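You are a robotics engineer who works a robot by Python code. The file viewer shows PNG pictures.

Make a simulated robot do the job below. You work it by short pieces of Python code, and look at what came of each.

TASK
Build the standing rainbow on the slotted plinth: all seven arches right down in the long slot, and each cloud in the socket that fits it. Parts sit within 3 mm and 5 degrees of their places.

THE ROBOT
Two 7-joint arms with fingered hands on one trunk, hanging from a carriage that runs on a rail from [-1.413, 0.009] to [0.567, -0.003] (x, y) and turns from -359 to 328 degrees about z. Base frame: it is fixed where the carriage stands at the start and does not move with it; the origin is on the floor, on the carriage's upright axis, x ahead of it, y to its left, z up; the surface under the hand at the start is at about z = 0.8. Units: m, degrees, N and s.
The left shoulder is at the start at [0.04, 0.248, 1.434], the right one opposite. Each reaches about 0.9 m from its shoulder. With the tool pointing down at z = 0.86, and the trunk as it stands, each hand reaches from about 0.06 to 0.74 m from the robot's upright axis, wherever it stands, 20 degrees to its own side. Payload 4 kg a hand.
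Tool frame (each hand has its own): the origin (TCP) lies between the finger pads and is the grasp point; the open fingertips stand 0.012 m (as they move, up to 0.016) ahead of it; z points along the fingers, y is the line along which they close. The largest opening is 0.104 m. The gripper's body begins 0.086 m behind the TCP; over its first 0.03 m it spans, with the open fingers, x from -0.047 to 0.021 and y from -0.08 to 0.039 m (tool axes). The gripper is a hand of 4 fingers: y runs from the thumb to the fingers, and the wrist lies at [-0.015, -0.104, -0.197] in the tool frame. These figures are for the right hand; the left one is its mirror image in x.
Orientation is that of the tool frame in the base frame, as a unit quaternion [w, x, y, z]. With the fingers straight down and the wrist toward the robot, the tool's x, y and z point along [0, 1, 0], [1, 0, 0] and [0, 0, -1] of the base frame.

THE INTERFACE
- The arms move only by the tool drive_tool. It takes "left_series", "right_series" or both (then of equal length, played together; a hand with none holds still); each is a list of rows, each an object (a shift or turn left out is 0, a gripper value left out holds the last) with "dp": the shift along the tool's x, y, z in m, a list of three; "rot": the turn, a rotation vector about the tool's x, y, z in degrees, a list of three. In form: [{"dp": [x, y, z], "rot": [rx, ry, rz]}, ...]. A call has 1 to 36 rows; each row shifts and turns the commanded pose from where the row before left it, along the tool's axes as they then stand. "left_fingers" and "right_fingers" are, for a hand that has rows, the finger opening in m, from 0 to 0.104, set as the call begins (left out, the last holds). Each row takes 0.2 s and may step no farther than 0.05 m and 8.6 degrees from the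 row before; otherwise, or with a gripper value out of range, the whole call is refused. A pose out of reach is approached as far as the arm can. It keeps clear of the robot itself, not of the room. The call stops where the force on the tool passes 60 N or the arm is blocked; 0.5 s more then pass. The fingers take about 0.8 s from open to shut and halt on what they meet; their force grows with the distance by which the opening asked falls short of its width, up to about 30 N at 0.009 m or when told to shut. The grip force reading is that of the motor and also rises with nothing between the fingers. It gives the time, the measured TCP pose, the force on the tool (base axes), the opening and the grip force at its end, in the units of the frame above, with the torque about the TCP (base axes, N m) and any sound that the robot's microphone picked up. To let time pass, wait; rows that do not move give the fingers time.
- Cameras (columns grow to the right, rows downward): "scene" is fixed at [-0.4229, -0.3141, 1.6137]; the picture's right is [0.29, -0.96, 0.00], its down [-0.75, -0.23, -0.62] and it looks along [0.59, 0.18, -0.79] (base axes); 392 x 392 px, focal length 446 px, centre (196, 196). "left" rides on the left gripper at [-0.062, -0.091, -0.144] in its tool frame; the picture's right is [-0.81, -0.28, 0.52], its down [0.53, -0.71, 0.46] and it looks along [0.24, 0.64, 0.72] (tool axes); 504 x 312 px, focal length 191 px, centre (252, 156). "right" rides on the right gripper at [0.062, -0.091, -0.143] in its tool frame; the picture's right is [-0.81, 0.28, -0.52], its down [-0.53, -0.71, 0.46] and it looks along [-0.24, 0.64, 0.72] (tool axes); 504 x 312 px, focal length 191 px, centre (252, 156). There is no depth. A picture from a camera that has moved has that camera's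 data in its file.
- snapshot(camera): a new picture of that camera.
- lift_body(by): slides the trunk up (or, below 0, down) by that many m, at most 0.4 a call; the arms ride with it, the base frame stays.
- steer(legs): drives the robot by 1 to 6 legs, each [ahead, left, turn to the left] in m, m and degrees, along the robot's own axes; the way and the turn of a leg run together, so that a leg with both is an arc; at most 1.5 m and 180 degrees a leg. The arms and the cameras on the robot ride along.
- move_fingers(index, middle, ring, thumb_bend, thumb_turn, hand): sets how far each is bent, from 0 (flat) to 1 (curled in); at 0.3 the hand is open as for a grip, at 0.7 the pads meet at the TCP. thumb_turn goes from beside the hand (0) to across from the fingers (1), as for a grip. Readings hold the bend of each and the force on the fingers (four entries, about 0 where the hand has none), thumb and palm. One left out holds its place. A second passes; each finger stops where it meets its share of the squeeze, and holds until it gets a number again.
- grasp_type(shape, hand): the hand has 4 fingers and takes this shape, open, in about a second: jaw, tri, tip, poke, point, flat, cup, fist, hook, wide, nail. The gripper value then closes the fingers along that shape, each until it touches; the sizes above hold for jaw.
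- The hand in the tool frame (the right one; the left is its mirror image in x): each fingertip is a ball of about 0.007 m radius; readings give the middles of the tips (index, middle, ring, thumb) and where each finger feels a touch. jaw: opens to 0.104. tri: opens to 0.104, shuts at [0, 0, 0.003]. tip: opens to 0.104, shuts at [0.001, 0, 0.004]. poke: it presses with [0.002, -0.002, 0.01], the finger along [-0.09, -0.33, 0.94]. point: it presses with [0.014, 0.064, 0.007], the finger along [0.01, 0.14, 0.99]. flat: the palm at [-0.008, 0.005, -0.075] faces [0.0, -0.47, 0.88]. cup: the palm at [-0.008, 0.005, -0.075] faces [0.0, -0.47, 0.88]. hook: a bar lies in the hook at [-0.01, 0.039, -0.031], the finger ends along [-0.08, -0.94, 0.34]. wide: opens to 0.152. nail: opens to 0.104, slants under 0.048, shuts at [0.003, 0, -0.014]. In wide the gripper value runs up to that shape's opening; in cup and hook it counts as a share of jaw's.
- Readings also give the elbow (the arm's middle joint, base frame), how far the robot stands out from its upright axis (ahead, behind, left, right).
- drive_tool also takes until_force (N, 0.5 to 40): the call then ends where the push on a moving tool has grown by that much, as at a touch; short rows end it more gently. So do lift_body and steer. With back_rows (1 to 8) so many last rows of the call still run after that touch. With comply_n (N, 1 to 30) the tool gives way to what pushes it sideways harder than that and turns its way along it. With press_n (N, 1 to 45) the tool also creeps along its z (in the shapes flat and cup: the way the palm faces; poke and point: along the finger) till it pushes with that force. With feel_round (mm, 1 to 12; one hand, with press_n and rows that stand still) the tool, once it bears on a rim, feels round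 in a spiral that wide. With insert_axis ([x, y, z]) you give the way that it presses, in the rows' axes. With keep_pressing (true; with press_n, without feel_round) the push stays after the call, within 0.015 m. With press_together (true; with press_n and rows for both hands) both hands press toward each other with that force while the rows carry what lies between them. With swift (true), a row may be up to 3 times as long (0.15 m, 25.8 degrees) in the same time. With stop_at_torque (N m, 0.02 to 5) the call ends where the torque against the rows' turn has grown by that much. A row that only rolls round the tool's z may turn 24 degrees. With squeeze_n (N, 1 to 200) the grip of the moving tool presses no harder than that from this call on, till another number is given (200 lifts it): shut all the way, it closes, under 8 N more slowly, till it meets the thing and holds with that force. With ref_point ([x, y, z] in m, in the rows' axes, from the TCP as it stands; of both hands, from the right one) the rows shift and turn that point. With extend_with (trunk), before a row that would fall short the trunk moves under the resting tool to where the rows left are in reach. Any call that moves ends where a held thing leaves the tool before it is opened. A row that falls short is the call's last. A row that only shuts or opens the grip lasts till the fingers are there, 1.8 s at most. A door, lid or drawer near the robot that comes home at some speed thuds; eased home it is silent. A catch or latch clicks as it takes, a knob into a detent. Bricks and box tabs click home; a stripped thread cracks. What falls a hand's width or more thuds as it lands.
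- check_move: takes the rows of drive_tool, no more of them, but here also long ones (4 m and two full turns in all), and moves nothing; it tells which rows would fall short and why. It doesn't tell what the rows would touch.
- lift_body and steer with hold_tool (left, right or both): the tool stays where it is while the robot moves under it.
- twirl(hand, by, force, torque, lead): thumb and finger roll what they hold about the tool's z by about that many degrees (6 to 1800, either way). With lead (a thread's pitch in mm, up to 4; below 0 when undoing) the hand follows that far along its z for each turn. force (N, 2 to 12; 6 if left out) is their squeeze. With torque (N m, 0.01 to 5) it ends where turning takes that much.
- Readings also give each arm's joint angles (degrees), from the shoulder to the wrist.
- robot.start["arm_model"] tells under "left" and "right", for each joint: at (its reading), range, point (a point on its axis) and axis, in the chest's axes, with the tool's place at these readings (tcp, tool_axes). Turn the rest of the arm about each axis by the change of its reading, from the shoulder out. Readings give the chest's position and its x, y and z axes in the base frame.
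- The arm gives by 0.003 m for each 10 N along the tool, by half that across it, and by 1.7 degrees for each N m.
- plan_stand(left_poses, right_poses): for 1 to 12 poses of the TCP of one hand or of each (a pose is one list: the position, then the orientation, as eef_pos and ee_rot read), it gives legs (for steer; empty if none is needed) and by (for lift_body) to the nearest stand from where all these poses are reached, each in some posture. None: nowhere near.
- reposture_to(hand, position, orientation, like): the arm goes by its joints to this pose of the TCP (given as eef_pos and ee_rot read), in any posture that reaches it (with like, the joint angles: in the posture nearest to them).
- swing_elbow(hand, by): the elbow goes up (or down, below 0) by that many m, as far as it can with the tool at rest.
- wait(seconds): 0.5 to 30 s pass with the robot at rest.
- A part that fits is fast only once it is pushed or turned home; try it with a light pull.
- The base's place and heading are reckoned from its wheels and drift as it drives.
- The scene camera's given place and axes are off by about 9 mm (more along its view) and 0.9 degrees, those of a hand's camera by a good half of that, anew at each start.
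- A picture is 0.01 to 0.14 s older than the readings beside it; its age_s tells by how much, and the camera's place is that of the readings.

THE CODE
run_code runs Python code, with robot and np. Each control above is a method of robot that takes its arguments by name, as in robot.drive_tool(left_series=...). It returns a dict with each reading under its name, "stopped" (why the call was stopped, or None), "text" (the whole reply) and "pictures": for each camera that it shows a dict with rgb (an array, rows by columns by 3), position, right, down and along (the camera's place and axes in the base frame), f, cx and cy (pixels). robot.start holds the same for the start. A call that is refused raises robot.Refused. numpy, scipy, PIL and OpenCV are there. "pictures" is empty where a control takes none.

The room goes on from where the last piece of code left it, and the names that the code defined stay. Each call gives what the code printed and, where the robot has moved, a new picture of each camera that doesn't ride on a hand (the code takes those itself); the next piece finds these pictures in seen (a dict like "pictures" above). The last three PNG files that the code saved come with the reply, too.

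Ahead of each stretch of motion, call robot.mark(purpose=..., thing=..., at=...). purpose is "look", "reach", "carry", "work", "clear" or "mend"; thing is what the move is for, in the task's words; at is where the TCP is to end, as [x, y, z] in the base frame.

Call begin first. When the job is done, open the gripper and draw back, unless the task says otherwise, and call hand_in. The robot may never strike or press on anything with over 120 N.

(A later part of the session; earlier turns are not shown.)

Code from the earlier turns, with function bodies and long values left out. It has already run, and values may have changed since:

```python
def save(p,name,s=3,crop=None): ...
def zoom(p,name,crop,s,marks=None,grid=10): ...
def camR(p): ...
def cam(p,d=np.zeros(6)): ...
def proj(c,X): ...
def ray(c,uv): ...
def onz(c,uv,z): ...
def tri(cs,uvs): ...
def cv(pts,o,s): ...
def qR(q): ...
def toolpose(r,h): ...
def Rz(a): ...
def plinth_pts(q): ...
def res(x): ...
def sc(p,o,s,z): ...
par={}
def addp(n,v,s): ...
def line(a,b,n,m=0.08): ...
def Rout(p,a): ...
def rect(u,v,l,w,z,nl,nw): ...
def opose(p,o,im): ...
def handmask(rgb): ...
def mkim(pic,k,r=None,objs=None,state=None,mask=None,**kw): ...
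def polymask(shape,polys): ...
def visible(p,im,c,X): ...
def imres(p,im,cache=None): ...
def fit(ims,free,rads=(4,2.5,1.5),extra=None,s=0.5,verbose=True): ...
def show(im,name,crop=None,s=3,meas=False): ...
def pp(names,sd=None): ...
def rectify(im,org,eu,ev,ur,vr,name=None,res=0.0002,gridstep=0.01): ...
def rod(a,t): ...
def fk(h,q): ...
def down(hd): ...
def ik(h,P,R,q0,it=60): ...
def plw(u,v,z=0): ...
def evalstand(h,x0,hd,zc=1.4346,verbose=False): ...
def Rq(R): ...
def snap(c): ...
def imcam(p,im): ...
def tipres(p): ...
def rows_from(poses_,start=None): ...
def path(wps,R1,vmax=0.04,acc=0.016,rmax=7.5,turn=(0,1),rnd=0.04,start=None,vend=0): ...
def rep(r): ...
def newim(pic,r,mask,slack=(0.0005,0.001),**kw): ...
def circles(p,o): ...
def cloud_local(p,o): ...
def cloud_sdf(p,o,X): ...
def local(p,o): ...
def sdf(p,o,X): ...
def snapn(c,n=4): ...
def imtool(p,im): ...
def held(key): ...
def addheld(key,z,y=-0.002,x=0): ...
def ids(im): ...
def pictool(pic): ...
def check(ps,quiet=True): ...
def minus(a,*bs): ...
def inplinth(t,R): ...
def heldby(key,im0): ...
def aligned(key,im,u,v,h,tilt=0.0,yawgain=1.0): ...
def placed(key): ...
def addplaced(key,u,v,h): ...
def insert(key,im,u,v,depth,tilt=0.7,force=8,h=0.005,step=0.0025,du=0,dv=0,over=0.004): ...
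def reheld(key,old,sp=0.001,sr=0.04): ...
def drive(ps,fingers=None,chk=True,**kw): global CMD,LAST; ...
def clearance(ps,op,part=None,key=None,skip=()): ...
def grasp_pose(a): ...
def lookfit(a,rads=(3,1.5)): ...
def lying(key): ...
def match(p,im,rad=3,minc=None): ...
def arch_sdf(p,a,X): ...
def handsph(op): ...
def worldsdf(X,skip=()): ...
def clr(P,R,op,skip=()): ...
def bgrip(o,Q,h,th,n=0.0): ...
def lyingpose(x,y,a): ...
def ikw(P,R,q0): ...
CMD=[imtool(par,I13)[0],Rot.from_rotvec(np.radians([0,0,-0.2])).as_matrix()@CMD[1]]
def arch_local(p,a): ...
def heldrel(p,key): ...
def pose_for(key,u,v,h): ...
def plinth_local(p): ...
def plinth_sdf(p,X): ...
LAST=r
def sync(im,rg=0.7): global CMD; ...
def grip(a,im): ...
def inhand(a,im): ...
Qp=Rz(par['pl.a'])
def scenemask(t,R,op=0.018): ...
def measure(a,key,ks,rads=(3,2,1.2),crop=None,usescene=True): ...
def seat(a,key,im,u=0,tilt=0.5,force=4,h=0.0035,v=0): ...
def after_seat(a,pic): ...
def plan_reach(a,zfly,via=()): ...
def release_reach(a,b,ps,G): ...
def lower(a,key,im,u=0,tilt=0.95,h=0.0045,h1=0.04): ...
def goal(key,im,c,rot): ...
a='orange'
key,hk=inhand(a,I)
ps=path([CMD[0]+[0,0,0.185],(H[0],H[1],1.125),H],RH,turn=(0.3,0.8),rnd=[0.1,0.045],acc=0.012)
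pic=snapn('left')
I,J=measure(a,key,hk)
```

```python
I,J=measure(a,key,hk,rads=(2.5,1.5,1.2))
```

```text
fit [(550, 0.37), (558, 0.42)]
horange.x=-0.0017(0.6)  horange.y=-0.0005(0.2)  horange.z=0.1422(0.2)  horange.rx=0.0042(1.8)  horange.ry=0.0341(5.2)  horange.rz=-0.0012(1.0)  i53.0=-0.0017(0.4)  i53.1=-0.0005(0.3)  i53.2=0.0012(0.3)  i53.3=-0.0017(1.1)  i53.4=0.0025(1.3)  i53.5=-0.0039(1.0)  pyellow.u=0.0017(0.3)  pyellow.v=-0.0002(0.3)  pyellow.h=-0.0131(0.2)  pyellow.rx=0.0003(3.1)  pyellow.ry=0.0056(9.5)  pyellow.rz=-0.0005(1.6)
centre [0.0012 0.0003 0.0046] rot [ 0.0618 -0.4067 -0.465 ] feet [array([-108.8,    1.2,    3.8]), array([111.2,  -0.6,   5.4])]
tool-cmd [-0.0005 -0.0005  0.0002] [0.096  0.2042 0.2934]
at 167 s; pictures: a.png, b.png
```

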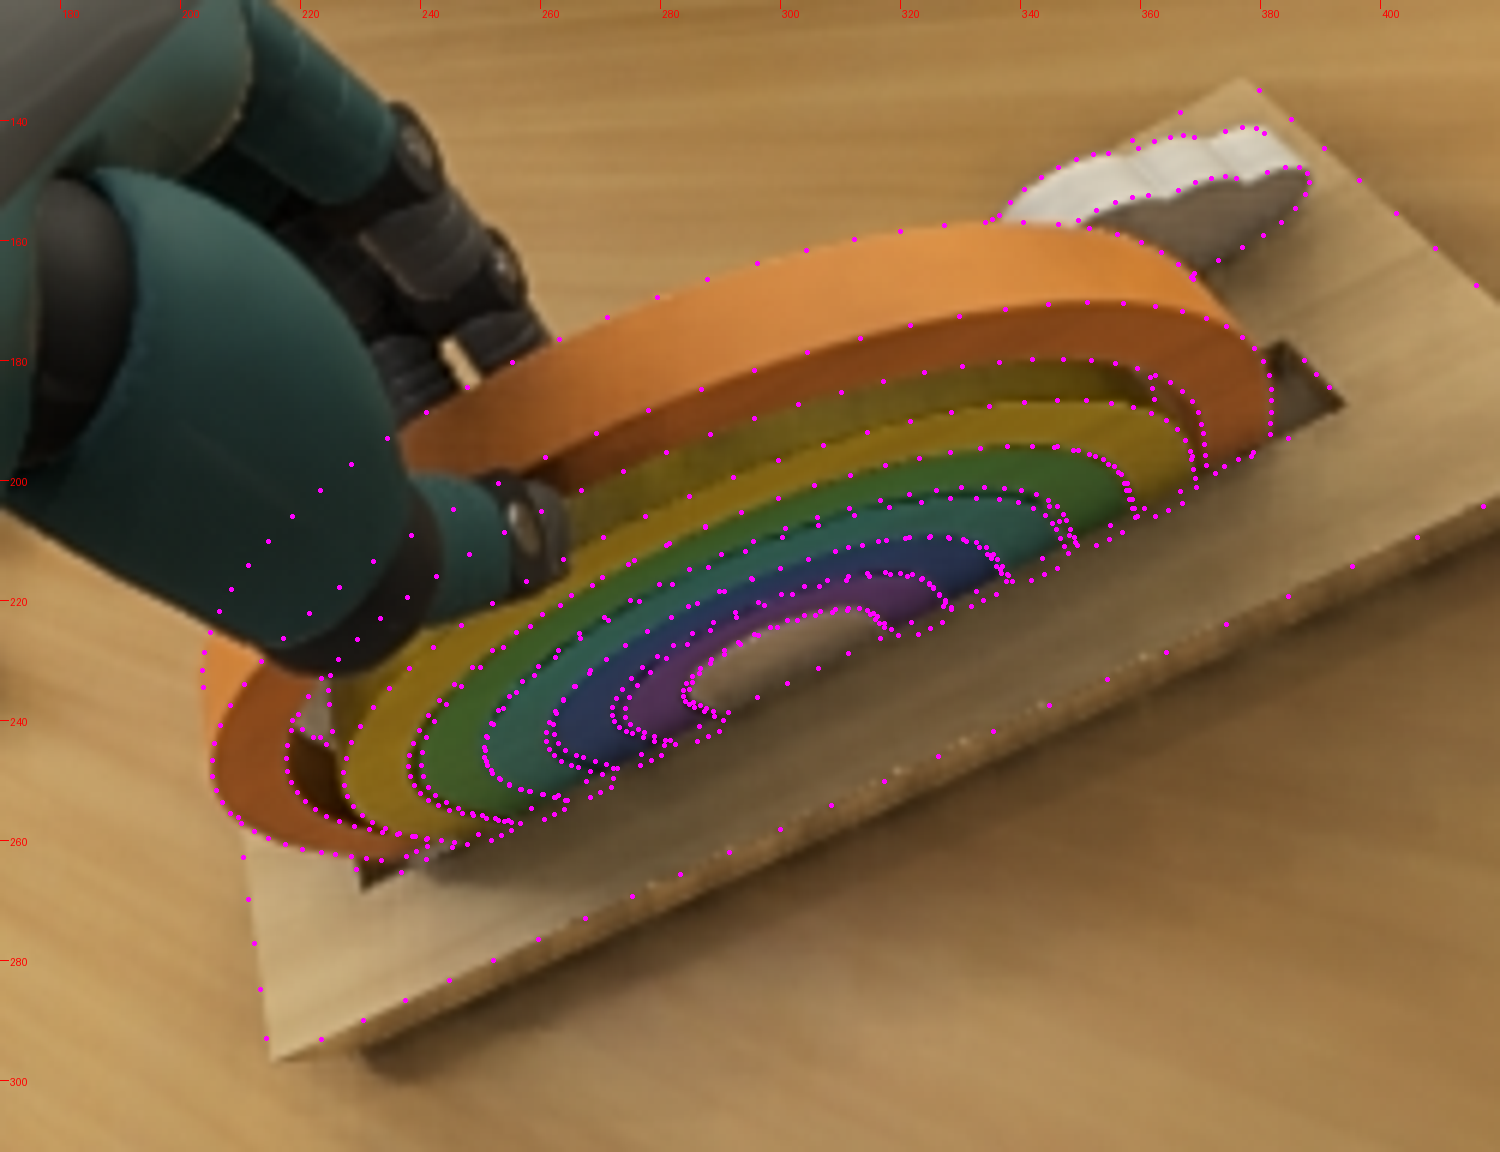

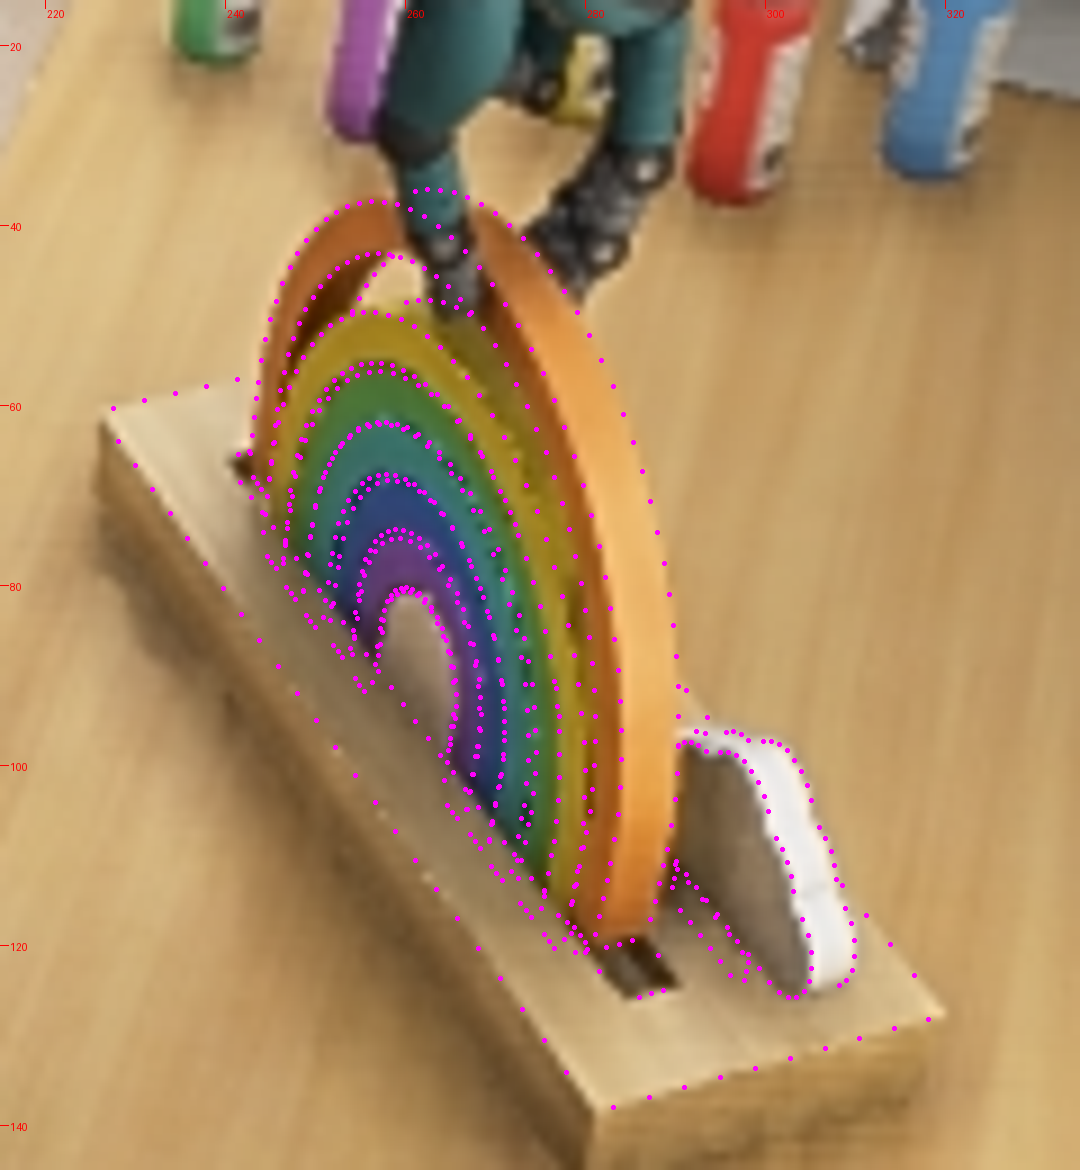

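```python
A,RA=aligned(key,I,0.0007,0,0.0025,tilt=0.7)
r=drive([(A,RA)],until_force=4)
```

```text
t 167.1 stop None pos [ 0.5585 -0.2353  0.9779] err mm [-1.8 -0.5 -0.8] rot err [ 0.43 -0.13  0.31] F [0.4, 0.5, -0.5] M [0.01, -0.02, 0.01] w 0.0106 g 21.9 [11.8, 9.5, 0.0, 0.0, 21.4, 0.1]
["left joints allow a turn about the tool's z of: [130.0, -180.0]"]
at 167 s; pictures: scene
```

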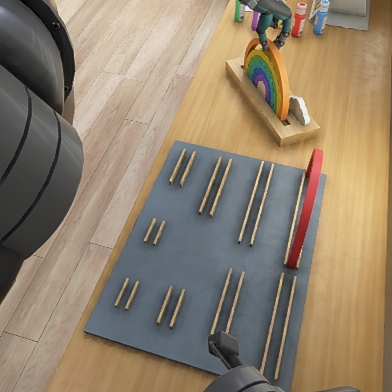

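```python
I,J=measure(a,key,hk,rads=(2.0,1.5,1.2))
```

```text
fit [(553, 0.38), (557, 0.42)]
horange.x=-0.0005(0.6)  horange.y=-0.0009(0.2)  horange.z=0.1421(0.2)  horange.rx=0.0011(1.9)  horange.ry=0.0247(5.6)  horange.rz=0.0250(1.0)  i54.0=-0.0011(0.4)  i54.1=-0.0002(0.3)  i54.2=0.0001(0.3)  i54.3=-0.0014(1.1)  i54.4=0.0002(1.3)  i54.5=-0.0036(0.9)  pyellow.u=0.0020(0.3)  pyellow.v=-0.0005(0.3)  pyellow.h=-0.0131(0.2)  pyellow.rx=-0.0014(3.2)  pyellow.ry=0.0057(9.5)  pyellow.rz=0.0003(1.7)
centre [0.0012 0.0004 0.0026] rot [-0.0992  0.0986 -1.4519] feet [array([-108.7,    3.1,    2.8]), array([111.2,  -2.4,   2.4])]
tool-cmd [-0.0008 -0.0004  0.0002] [0.3373 0.0081 0.3421]
at 167 s; pictures: a.png, b.png
```

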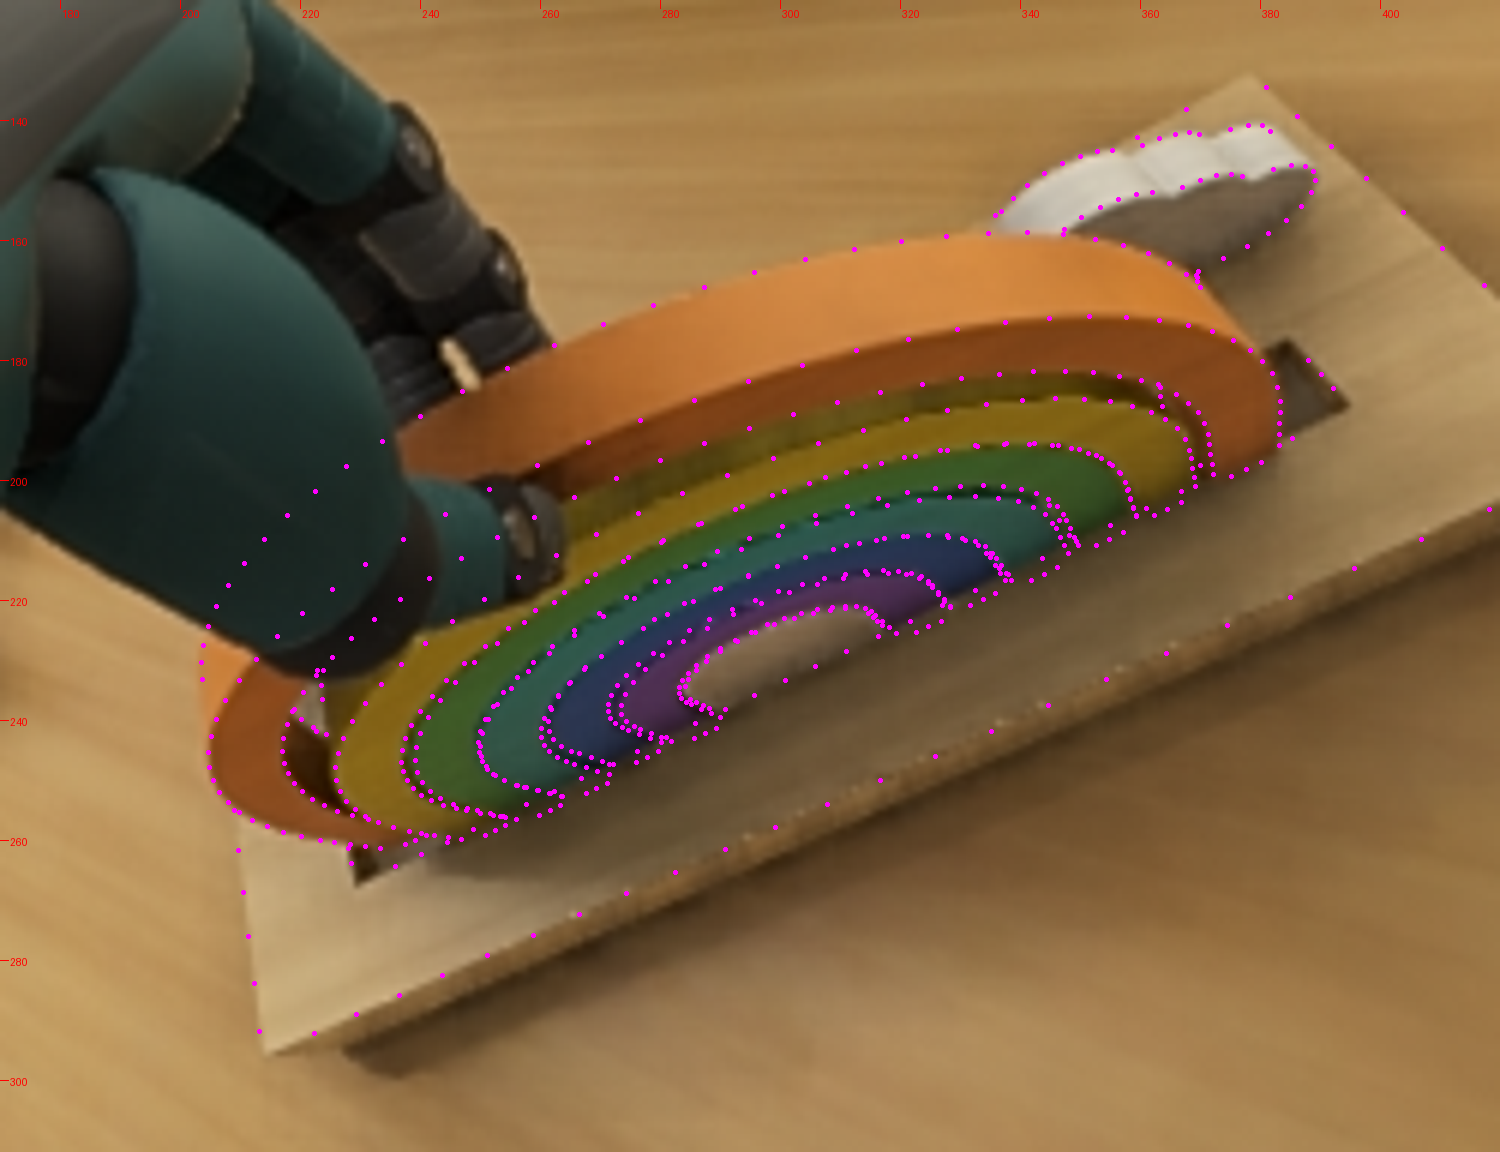

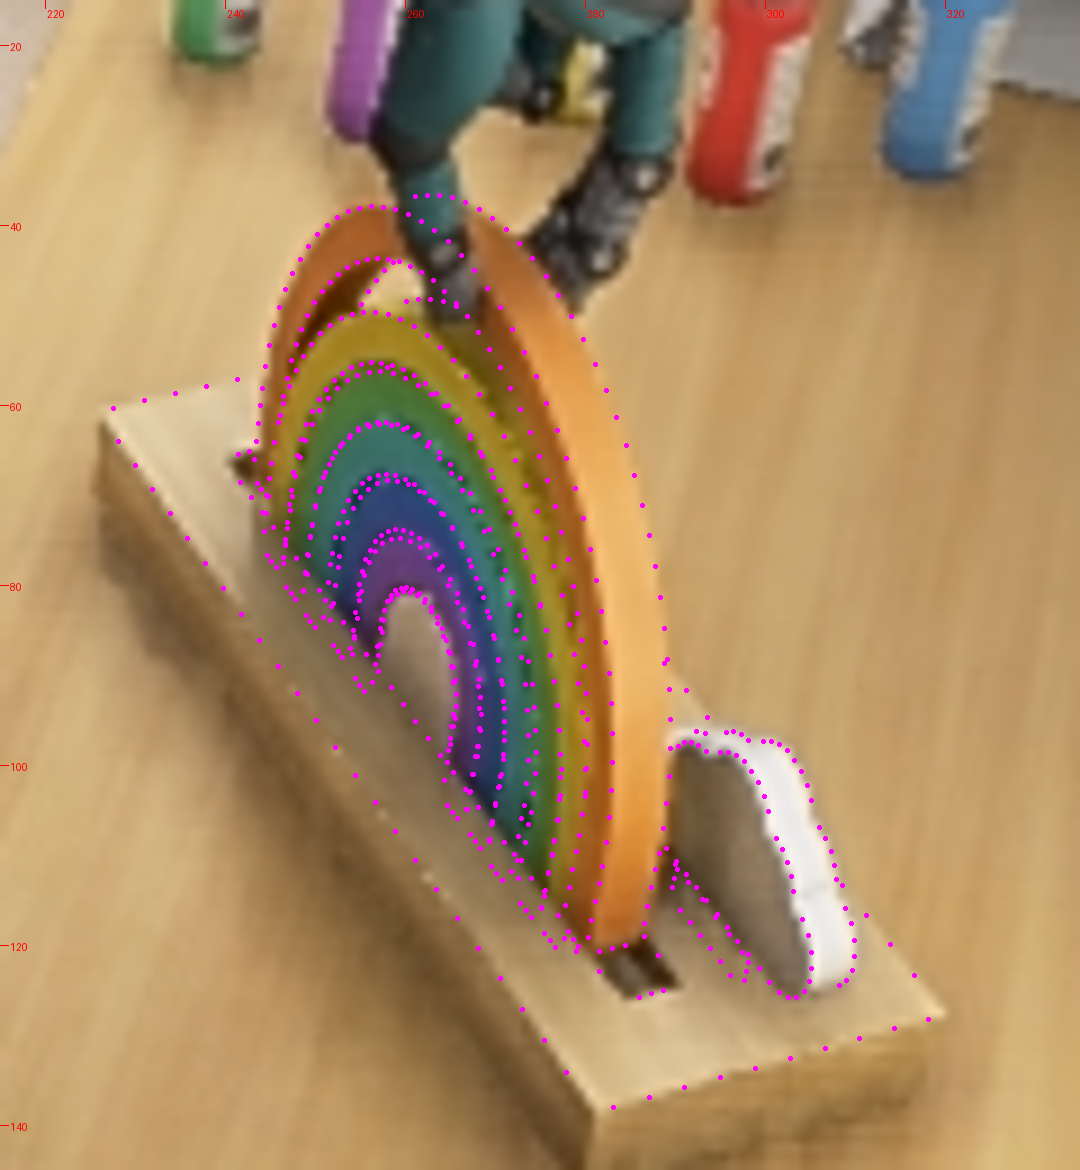

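```python
print(LAST['text'])
for k in range(3):
    s_=robot.snapshot(camera='left');print({k_:v for k_,v in s_.items() if k_ in('time','left_fingertips','left_touch','left_finger_bend','text')})
```

```text
time_s: 167.1
left_eef_pos: [0.5585, -0.2353, 0.9779]
left_ee_rot: [0.008, 0.95, 0.314, -0.009]
left_force: [0.4, 0.5, -0.5]
left_moment: [0.01, -0.02, 0.01]
left_gripper_width: 0.0106
left_grasp_force: 21.9
left_shape: tri
left_bend: [0.66, 0.66, 1.0, 0.65, 1.0]
left_finger forces: [11.8, 9.5, 0.0, 0.0, 21.4, 0.1]
left_fingertips: [[-0.0083, 0.0117, 0.0038], [0.0089, 0.0131, 0.0027], [0.0247, -0.0036, -0.0661], [0.0014, -0.0138, 0.0027]]
left_touch: [[-0.0079, 0.0079, 0.0042], [0.0087, 0.0089, 0.0036], -, [0.0012, -0.0102, 0.0031]]
left_joint angles: [2.9, 58.2, -18.8, 93.1, 40.3, -43.7, 29.1]
left_elbow: [0.3915, 0.1851, 1.2609]
right_eef_pos: [-0.2777, -0.4234, 1.0378]
right_ee_rot: [0.0, 0.968, 0.25, 0.0]
right_force: [-0.2, 1.0, -0.1]
right_moment: [0.01, 0.02, 0.04]
right_gripper_width: 0.1037
right_grasp_force: 0.1
right_shape: jaw
right_bend: [0.3, 0.3, 0.3, 0.3, 0.97]
right_finger forces: [0.0, 0.0, 0.0, 0.0, 0.0, 0.0]
right_fingertips: [[0.0067, 0.0581, 0.0025], [-0.0105, 0.0597, 0.0041], [-0.028, 0.0591, 0.0004], [0.0004, -0.0591, 0.002]]
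right_joint angles: [-61.0, 41.8, 24.3, 142.3, 25.4, -48.9, 26.8]
right_elbow: [-0.5892, -0.0989, 1.3028]
left joints allow a turn about the tool's z of: [130.0, -180.0]
trunk travel left (down, up): [-0.56, 0.203]
robot x, y, heading: [-0.1043, 0.0027, -61.1]
stands out: [0.576, 0.227, 0.594, 0.554]
chest position: [-0.1005, 0.001, 1.4384]
chest axes: [[0.4829, -0.8757, -0.0001], [0.8757, 0.4829, -0.0001], [0.0001, 0.0, 1.0]]
{'text': 'taken'}
{'text': 'taken'}
{'text': 'taken'}
at 167 s; pictures: none, as the robot has not moved
```

```python
A,RA=aligned(key,I,0.0008,0,0.002,tilt=0.5)
r=drive([(A,RA)],until_force=4)
print(r['left_fingertips'],r.get('left_touch'))
```

```text
t 167.7 stop None pos [ 0.5584 -0.2361  0.9781] err mm [-1.8 -0.7  0.1] rot err [ 0.29 -0.25 -0.27] F [0.8, 0.6, -1.5] M [0.02, -0.01, -0.01] w 0.0106 g 21.9 [11.9, 9.4, 0.1, 0.1, 21.4, 0.0]
["left joints allow a turn about the tool's z of: [120.0, -170.0]"]
[[-0.0083, 0.0117, 0.0038], [0.0089, 0.0131, 0.0027], [0.0247, -0.0036, -0.0661], [0.0014, -0.0138, 0.0027]] [[-0.0087, 0.0077, 0.0042], [0.0092, 0.0094, 0.0025], None, [0.0012, -0.01, 0.0025]]
at 168 s; pictures: scene
```

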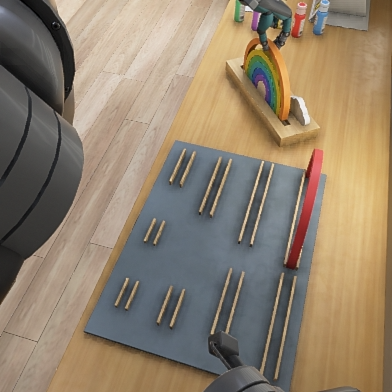

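```python
I,J=measure(a,key,hk,rads=(2.5,1.5,1.2))
```

```text
fit [(542, 0.37), (555, 0.42)]
horange.x=-0.0013(0.6)  horange.y=-0.0008(0.2)  horange.z=0.1421(0.2)  horange.rx=0.0029(1.8)  horange.ry=0.0312(5.3)  horange.rz=0.0264(1.0)  i55.0=-0.0008(0.4)  i55.1=-0.0011(0.3)  i55.2=-0.0003(0.3)  i55.3=-0.0002(1.1)  i55.4=0.0020(1.5)  i55.5=-0.0033(0.9)  pyellow.u=0.0019(0.3)  pyellow.v=-0.0002(0.3)  pyellow.h=-0.0132(0.2)  pyellow.rx=0.0005(3.2)  pyellow.ry=0.0045(9.5)  pyellow.rz=0.0015(1.7)
centre [ 0.0012 -0.0005  0.0023] rot [-0.0417 -0.3341 -0.4902] feet [array([-108.7,    0.5,    1.6]), array([111.2,  -1.4,   2.9])]
tool-cmd [-0.0003 -0.0006  0.0005] [ 0.269  -0.0488 -0.0716]
at 168 s; pictures: a.png, b.png
```

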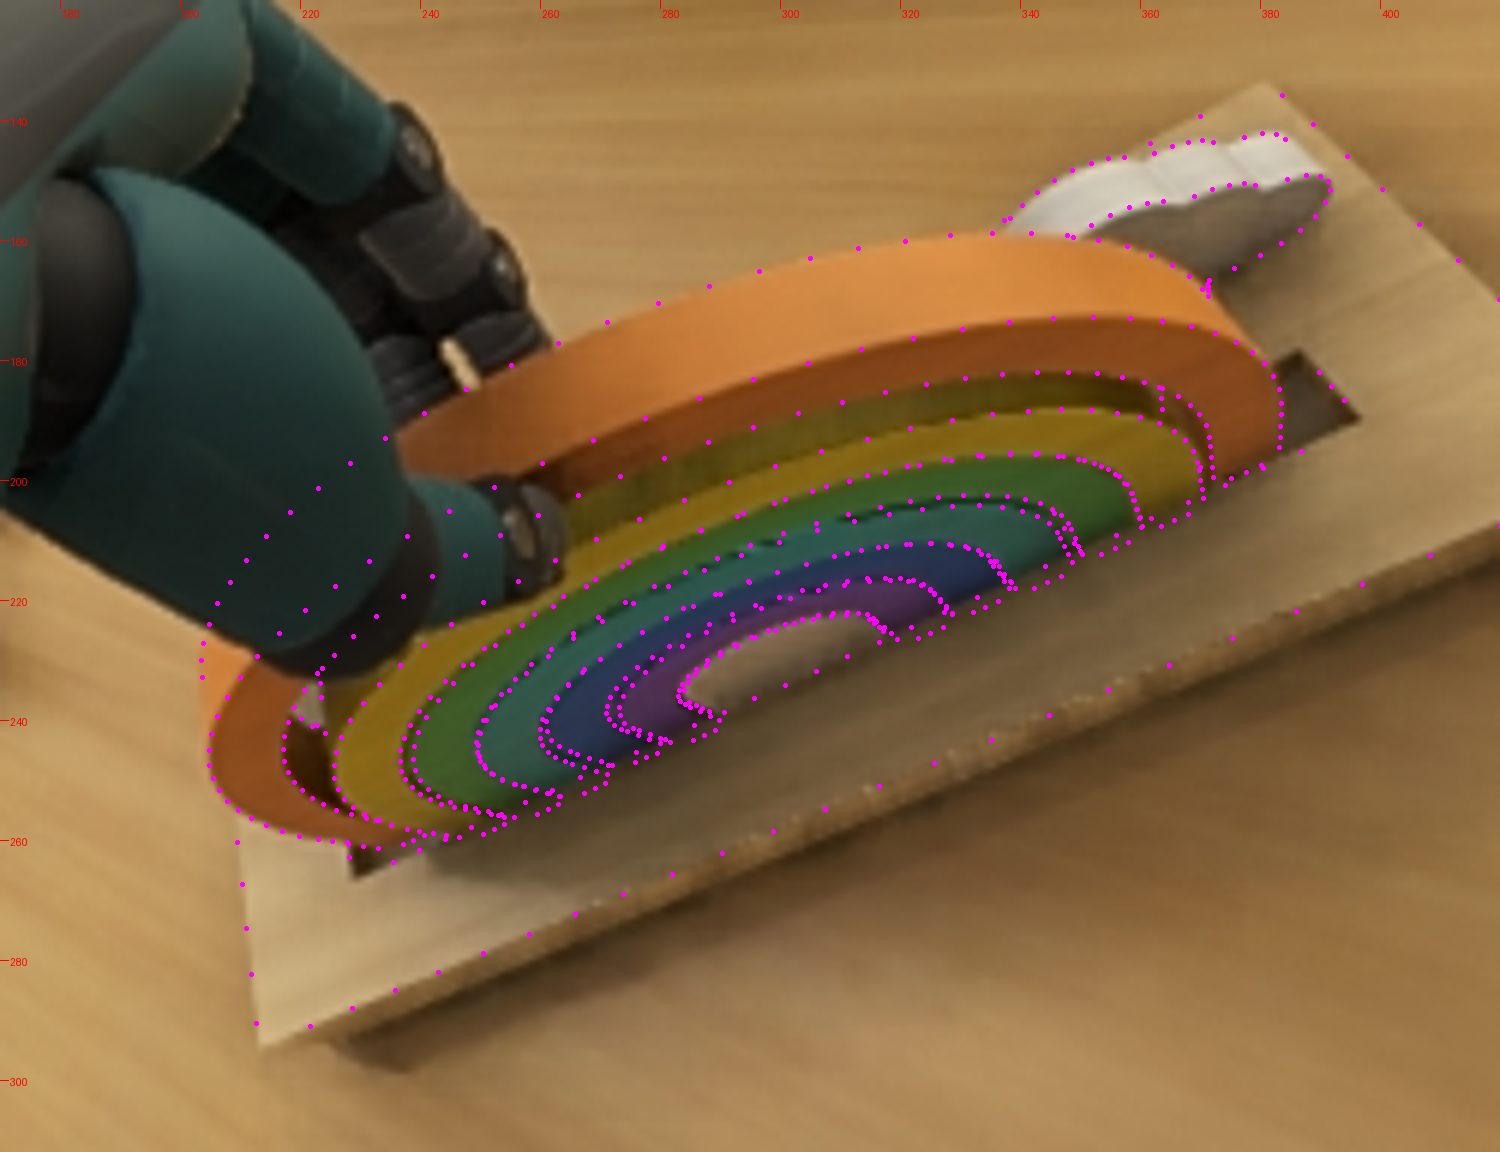

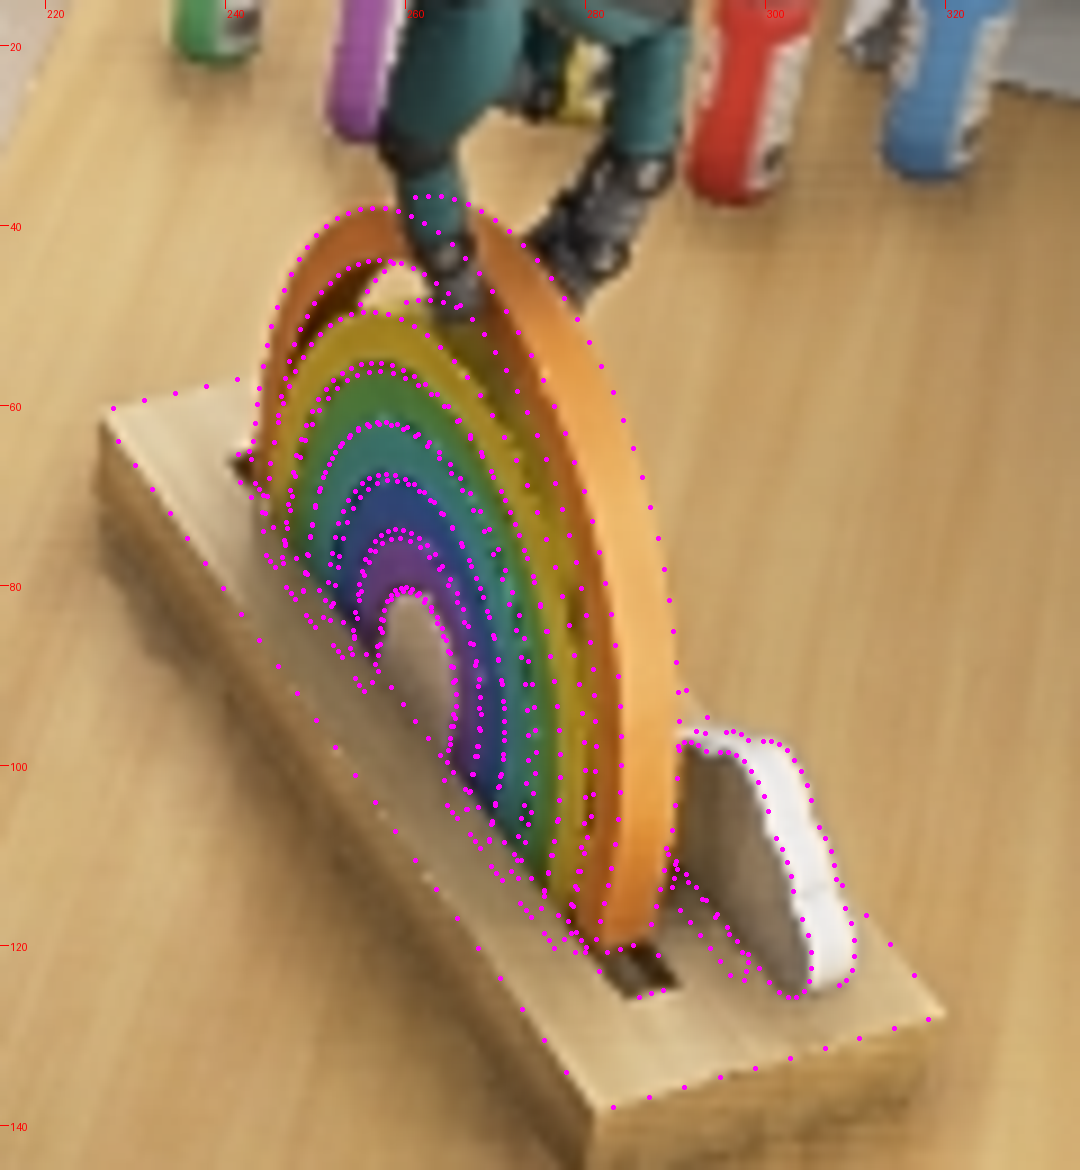

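```python
A,RA=aligned(key,I,0.0009,0,0.0015,tilt=0.3)
r=drive([(A,RA)],until_force=4)
print(r['left_fingertips'],r.get('left_touch'))
```

```text
t 168.2 stop None pos [ 0.5595 -0.2354  0.9772] err mm [-0.3 -0.3 -0. ] rot err [0.27 0.26 0.21] F [-0.1, 0.3, -0.6] M [-0.02, 0.0, 0.03] w 0.0106 g 22.5 [11.7, 9.7, 0.1, 0.0, 21.4, 0.0]
["left joints allow a turn about the tool's z of: [130.0, -170.0]"]
[[-0.0083, 0.0117, 0.0038], [0.0089, 0.0131, 0.0027], [0.0247, -0.0036, -0.0661], [0.0014, -0.0138, 0.0027]] [[-0.0078, 0.0082, 0.0045], [0.0089, 0.0095, 0.0033], None, [0.0015, -0.0101, 0.0032]]
at 168 s; pictures: scene
```

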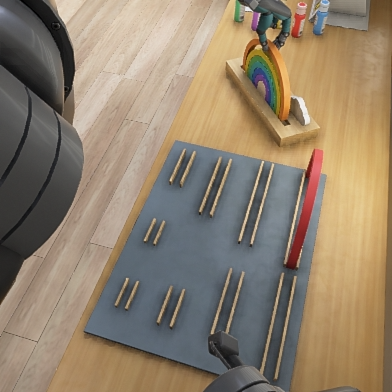

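```python
I,J=measure(a,key,hk,rads=(2.0,1.5,1.2))
```

```text
fit [(539, 0.38), (550, 0.41)]
horange.x=-0.0012(0.8)  horange.y=-0.0009(0.2)  horange.z=0.1421(0.2)  horange.rx=0.0007(2.0)  horange.ry=0.0350(6.9)  horange.rz=0.0282(1.0)  i56.0=-0.0005(0.4)  i56.1=-0.0001(0.3)  i56.2=-0.0003(0.3)  i56.3=-0.0007(1.2)  i56.4=0.0009(1.5)  i56.5=-0.0037(0.9)  pyellow.u=0.0018(0.3)  pyellow.v=-0.0001(0.3)  pyellow.h=-0.0131(0.2)  pyellow.rx=0.0013(3.1)  pyellow.ry=0.0041(9.5)  pyellow.rz=-0.0008(1.7)
centre [0.0011 0.0004 0.0012] rot [-0.0197 -0.0423  0.2407] feet [array([-108.8,   -0. ,    1.1]), array([111.1,   0.9,   1.3])]
tool-cmd [-0.      0.      0.0002] [0.1274 0.3633 0.2704]
at 168 s; pictures: a.png, b.png
```

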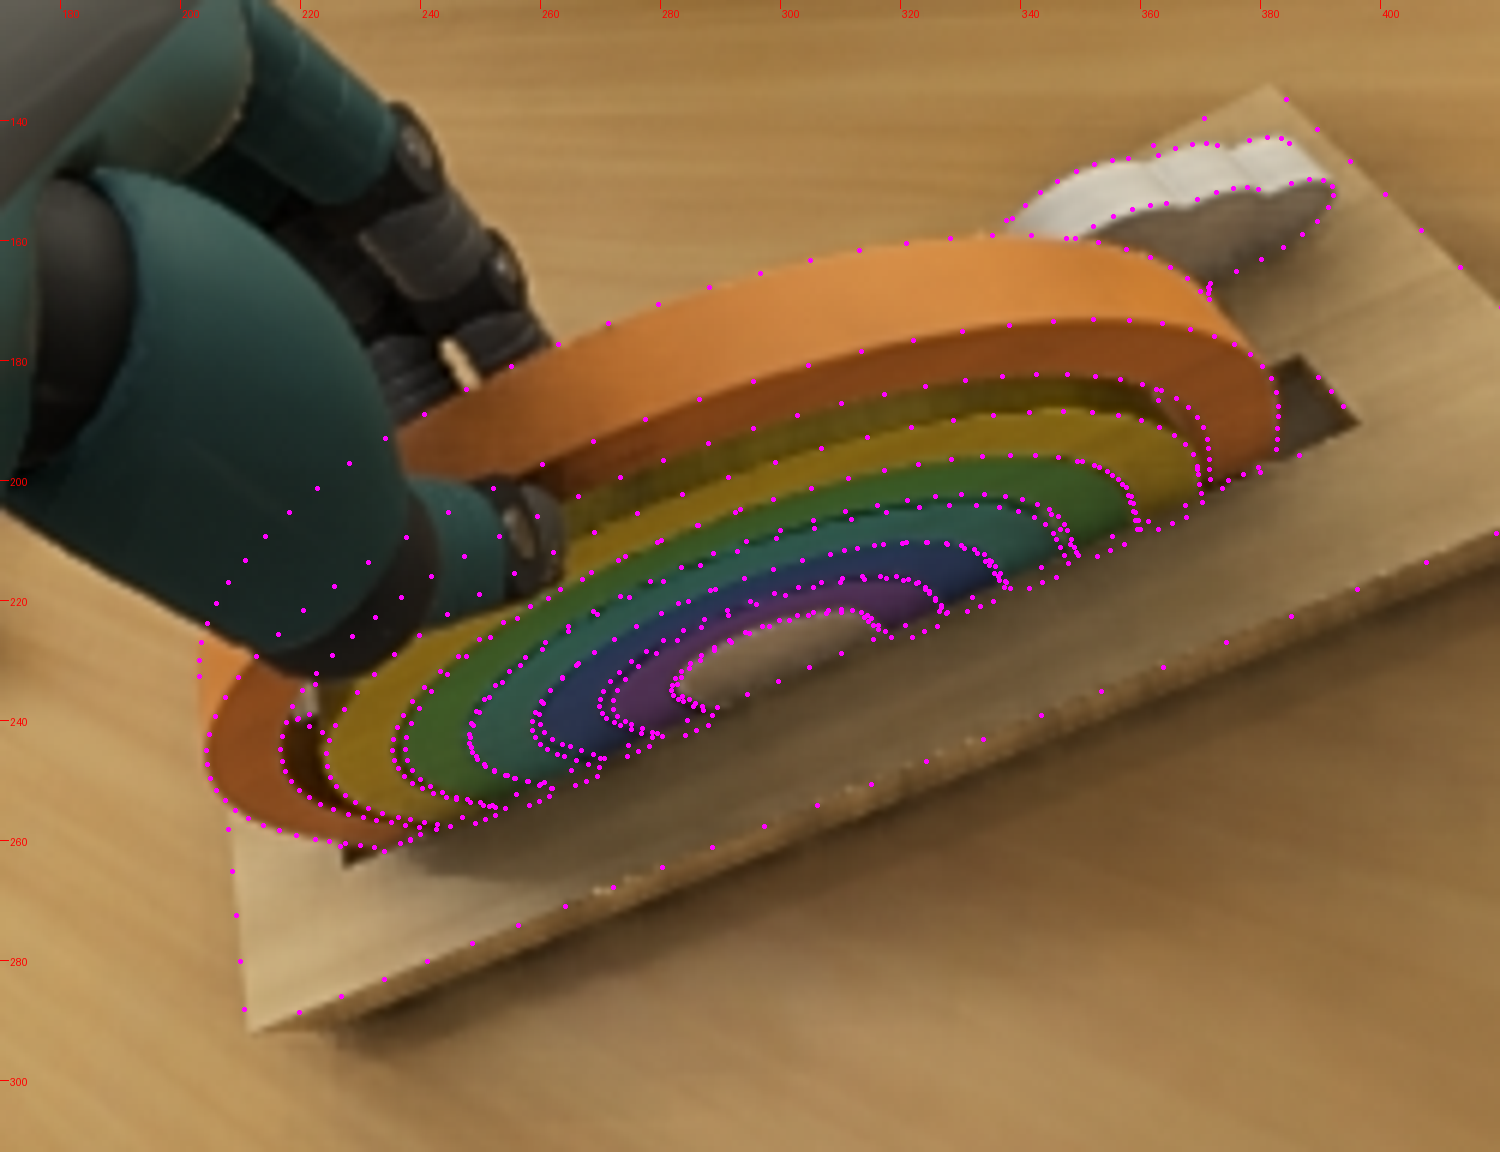

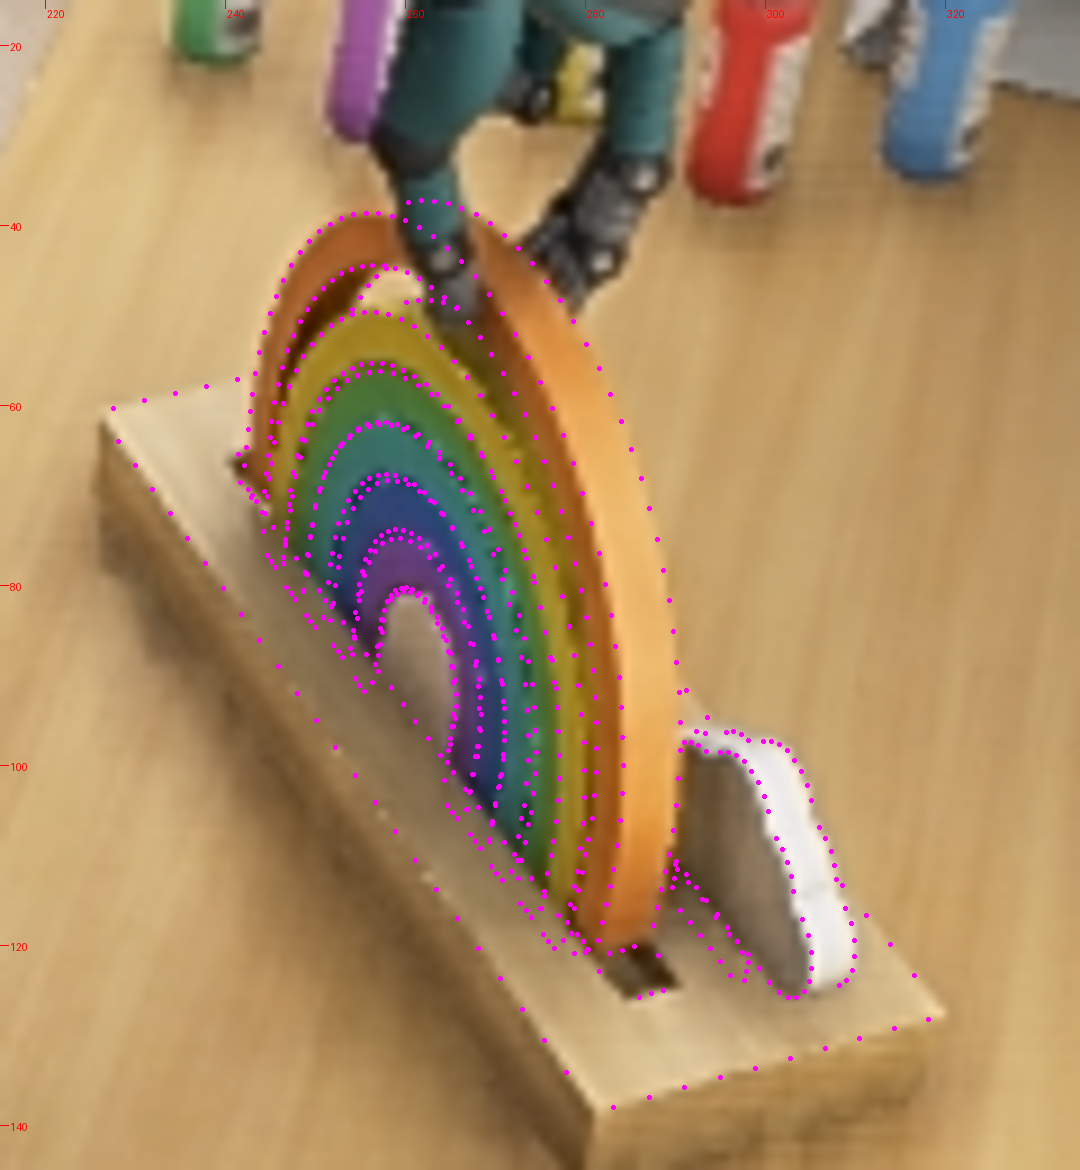

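```python
z0=imtool(par,I)[0][2]-inplinth(*held(key)(par,I))[0][2]
A,RA=aligned(key,I,0.0009,-0.0001,0.0005,tilt=0.0,yawgain=0.5)
ud=Qp[:,0]
ps=[(A,RA)]+[(A-[0,0,0.002*k]-ud*0.0006*np.clip((k-1)/4,0,1),RA) for k in range(1,10)]
r=drive(ps,until_force=4)
print('depth',z0-CMD[0][2],r.get('left_touch'))
pic=snapn('left');scn=snapn('scene')
zoom(pic,'a.png',(170,120,420,312),6);zoom(scn,'b.png',(215,15,335,145),9)
```

```text
t 170.8 stop stopped in row 10 (left hand): the force on the tool changed by as much as was asked; the commanded pose now lies on the row's line, as far along as the tool got pos [ 0.5587 -0.2373  0.9633] err mm [ 0.2 -0.7 -0.2] rot err [0.27 0.25 0.22] F [-0.4, 0.3, 0.8] M [0.04, -0.01, -0.04] w 0.0106 g 22.2 [11.8, 9.5, 0.0, 0.0, 22.0, 0.0]
["left joints allow a turn about the tool's z of: [120.0, -160.0]", "stopped in row 10 (left hand): the force on the tool changed by as much as was asked; the commanded pose now lies on the row's line, as far along as the tool got"]
depth 0.012661628015037008 [[-0.0084, 0.0072, 0.0037], [0.0092, 0.0082, 0.0041], None, [0.0006, -0.0102, 0.0025]]
at 171 s; pictures: scene, a.png, b.png
```

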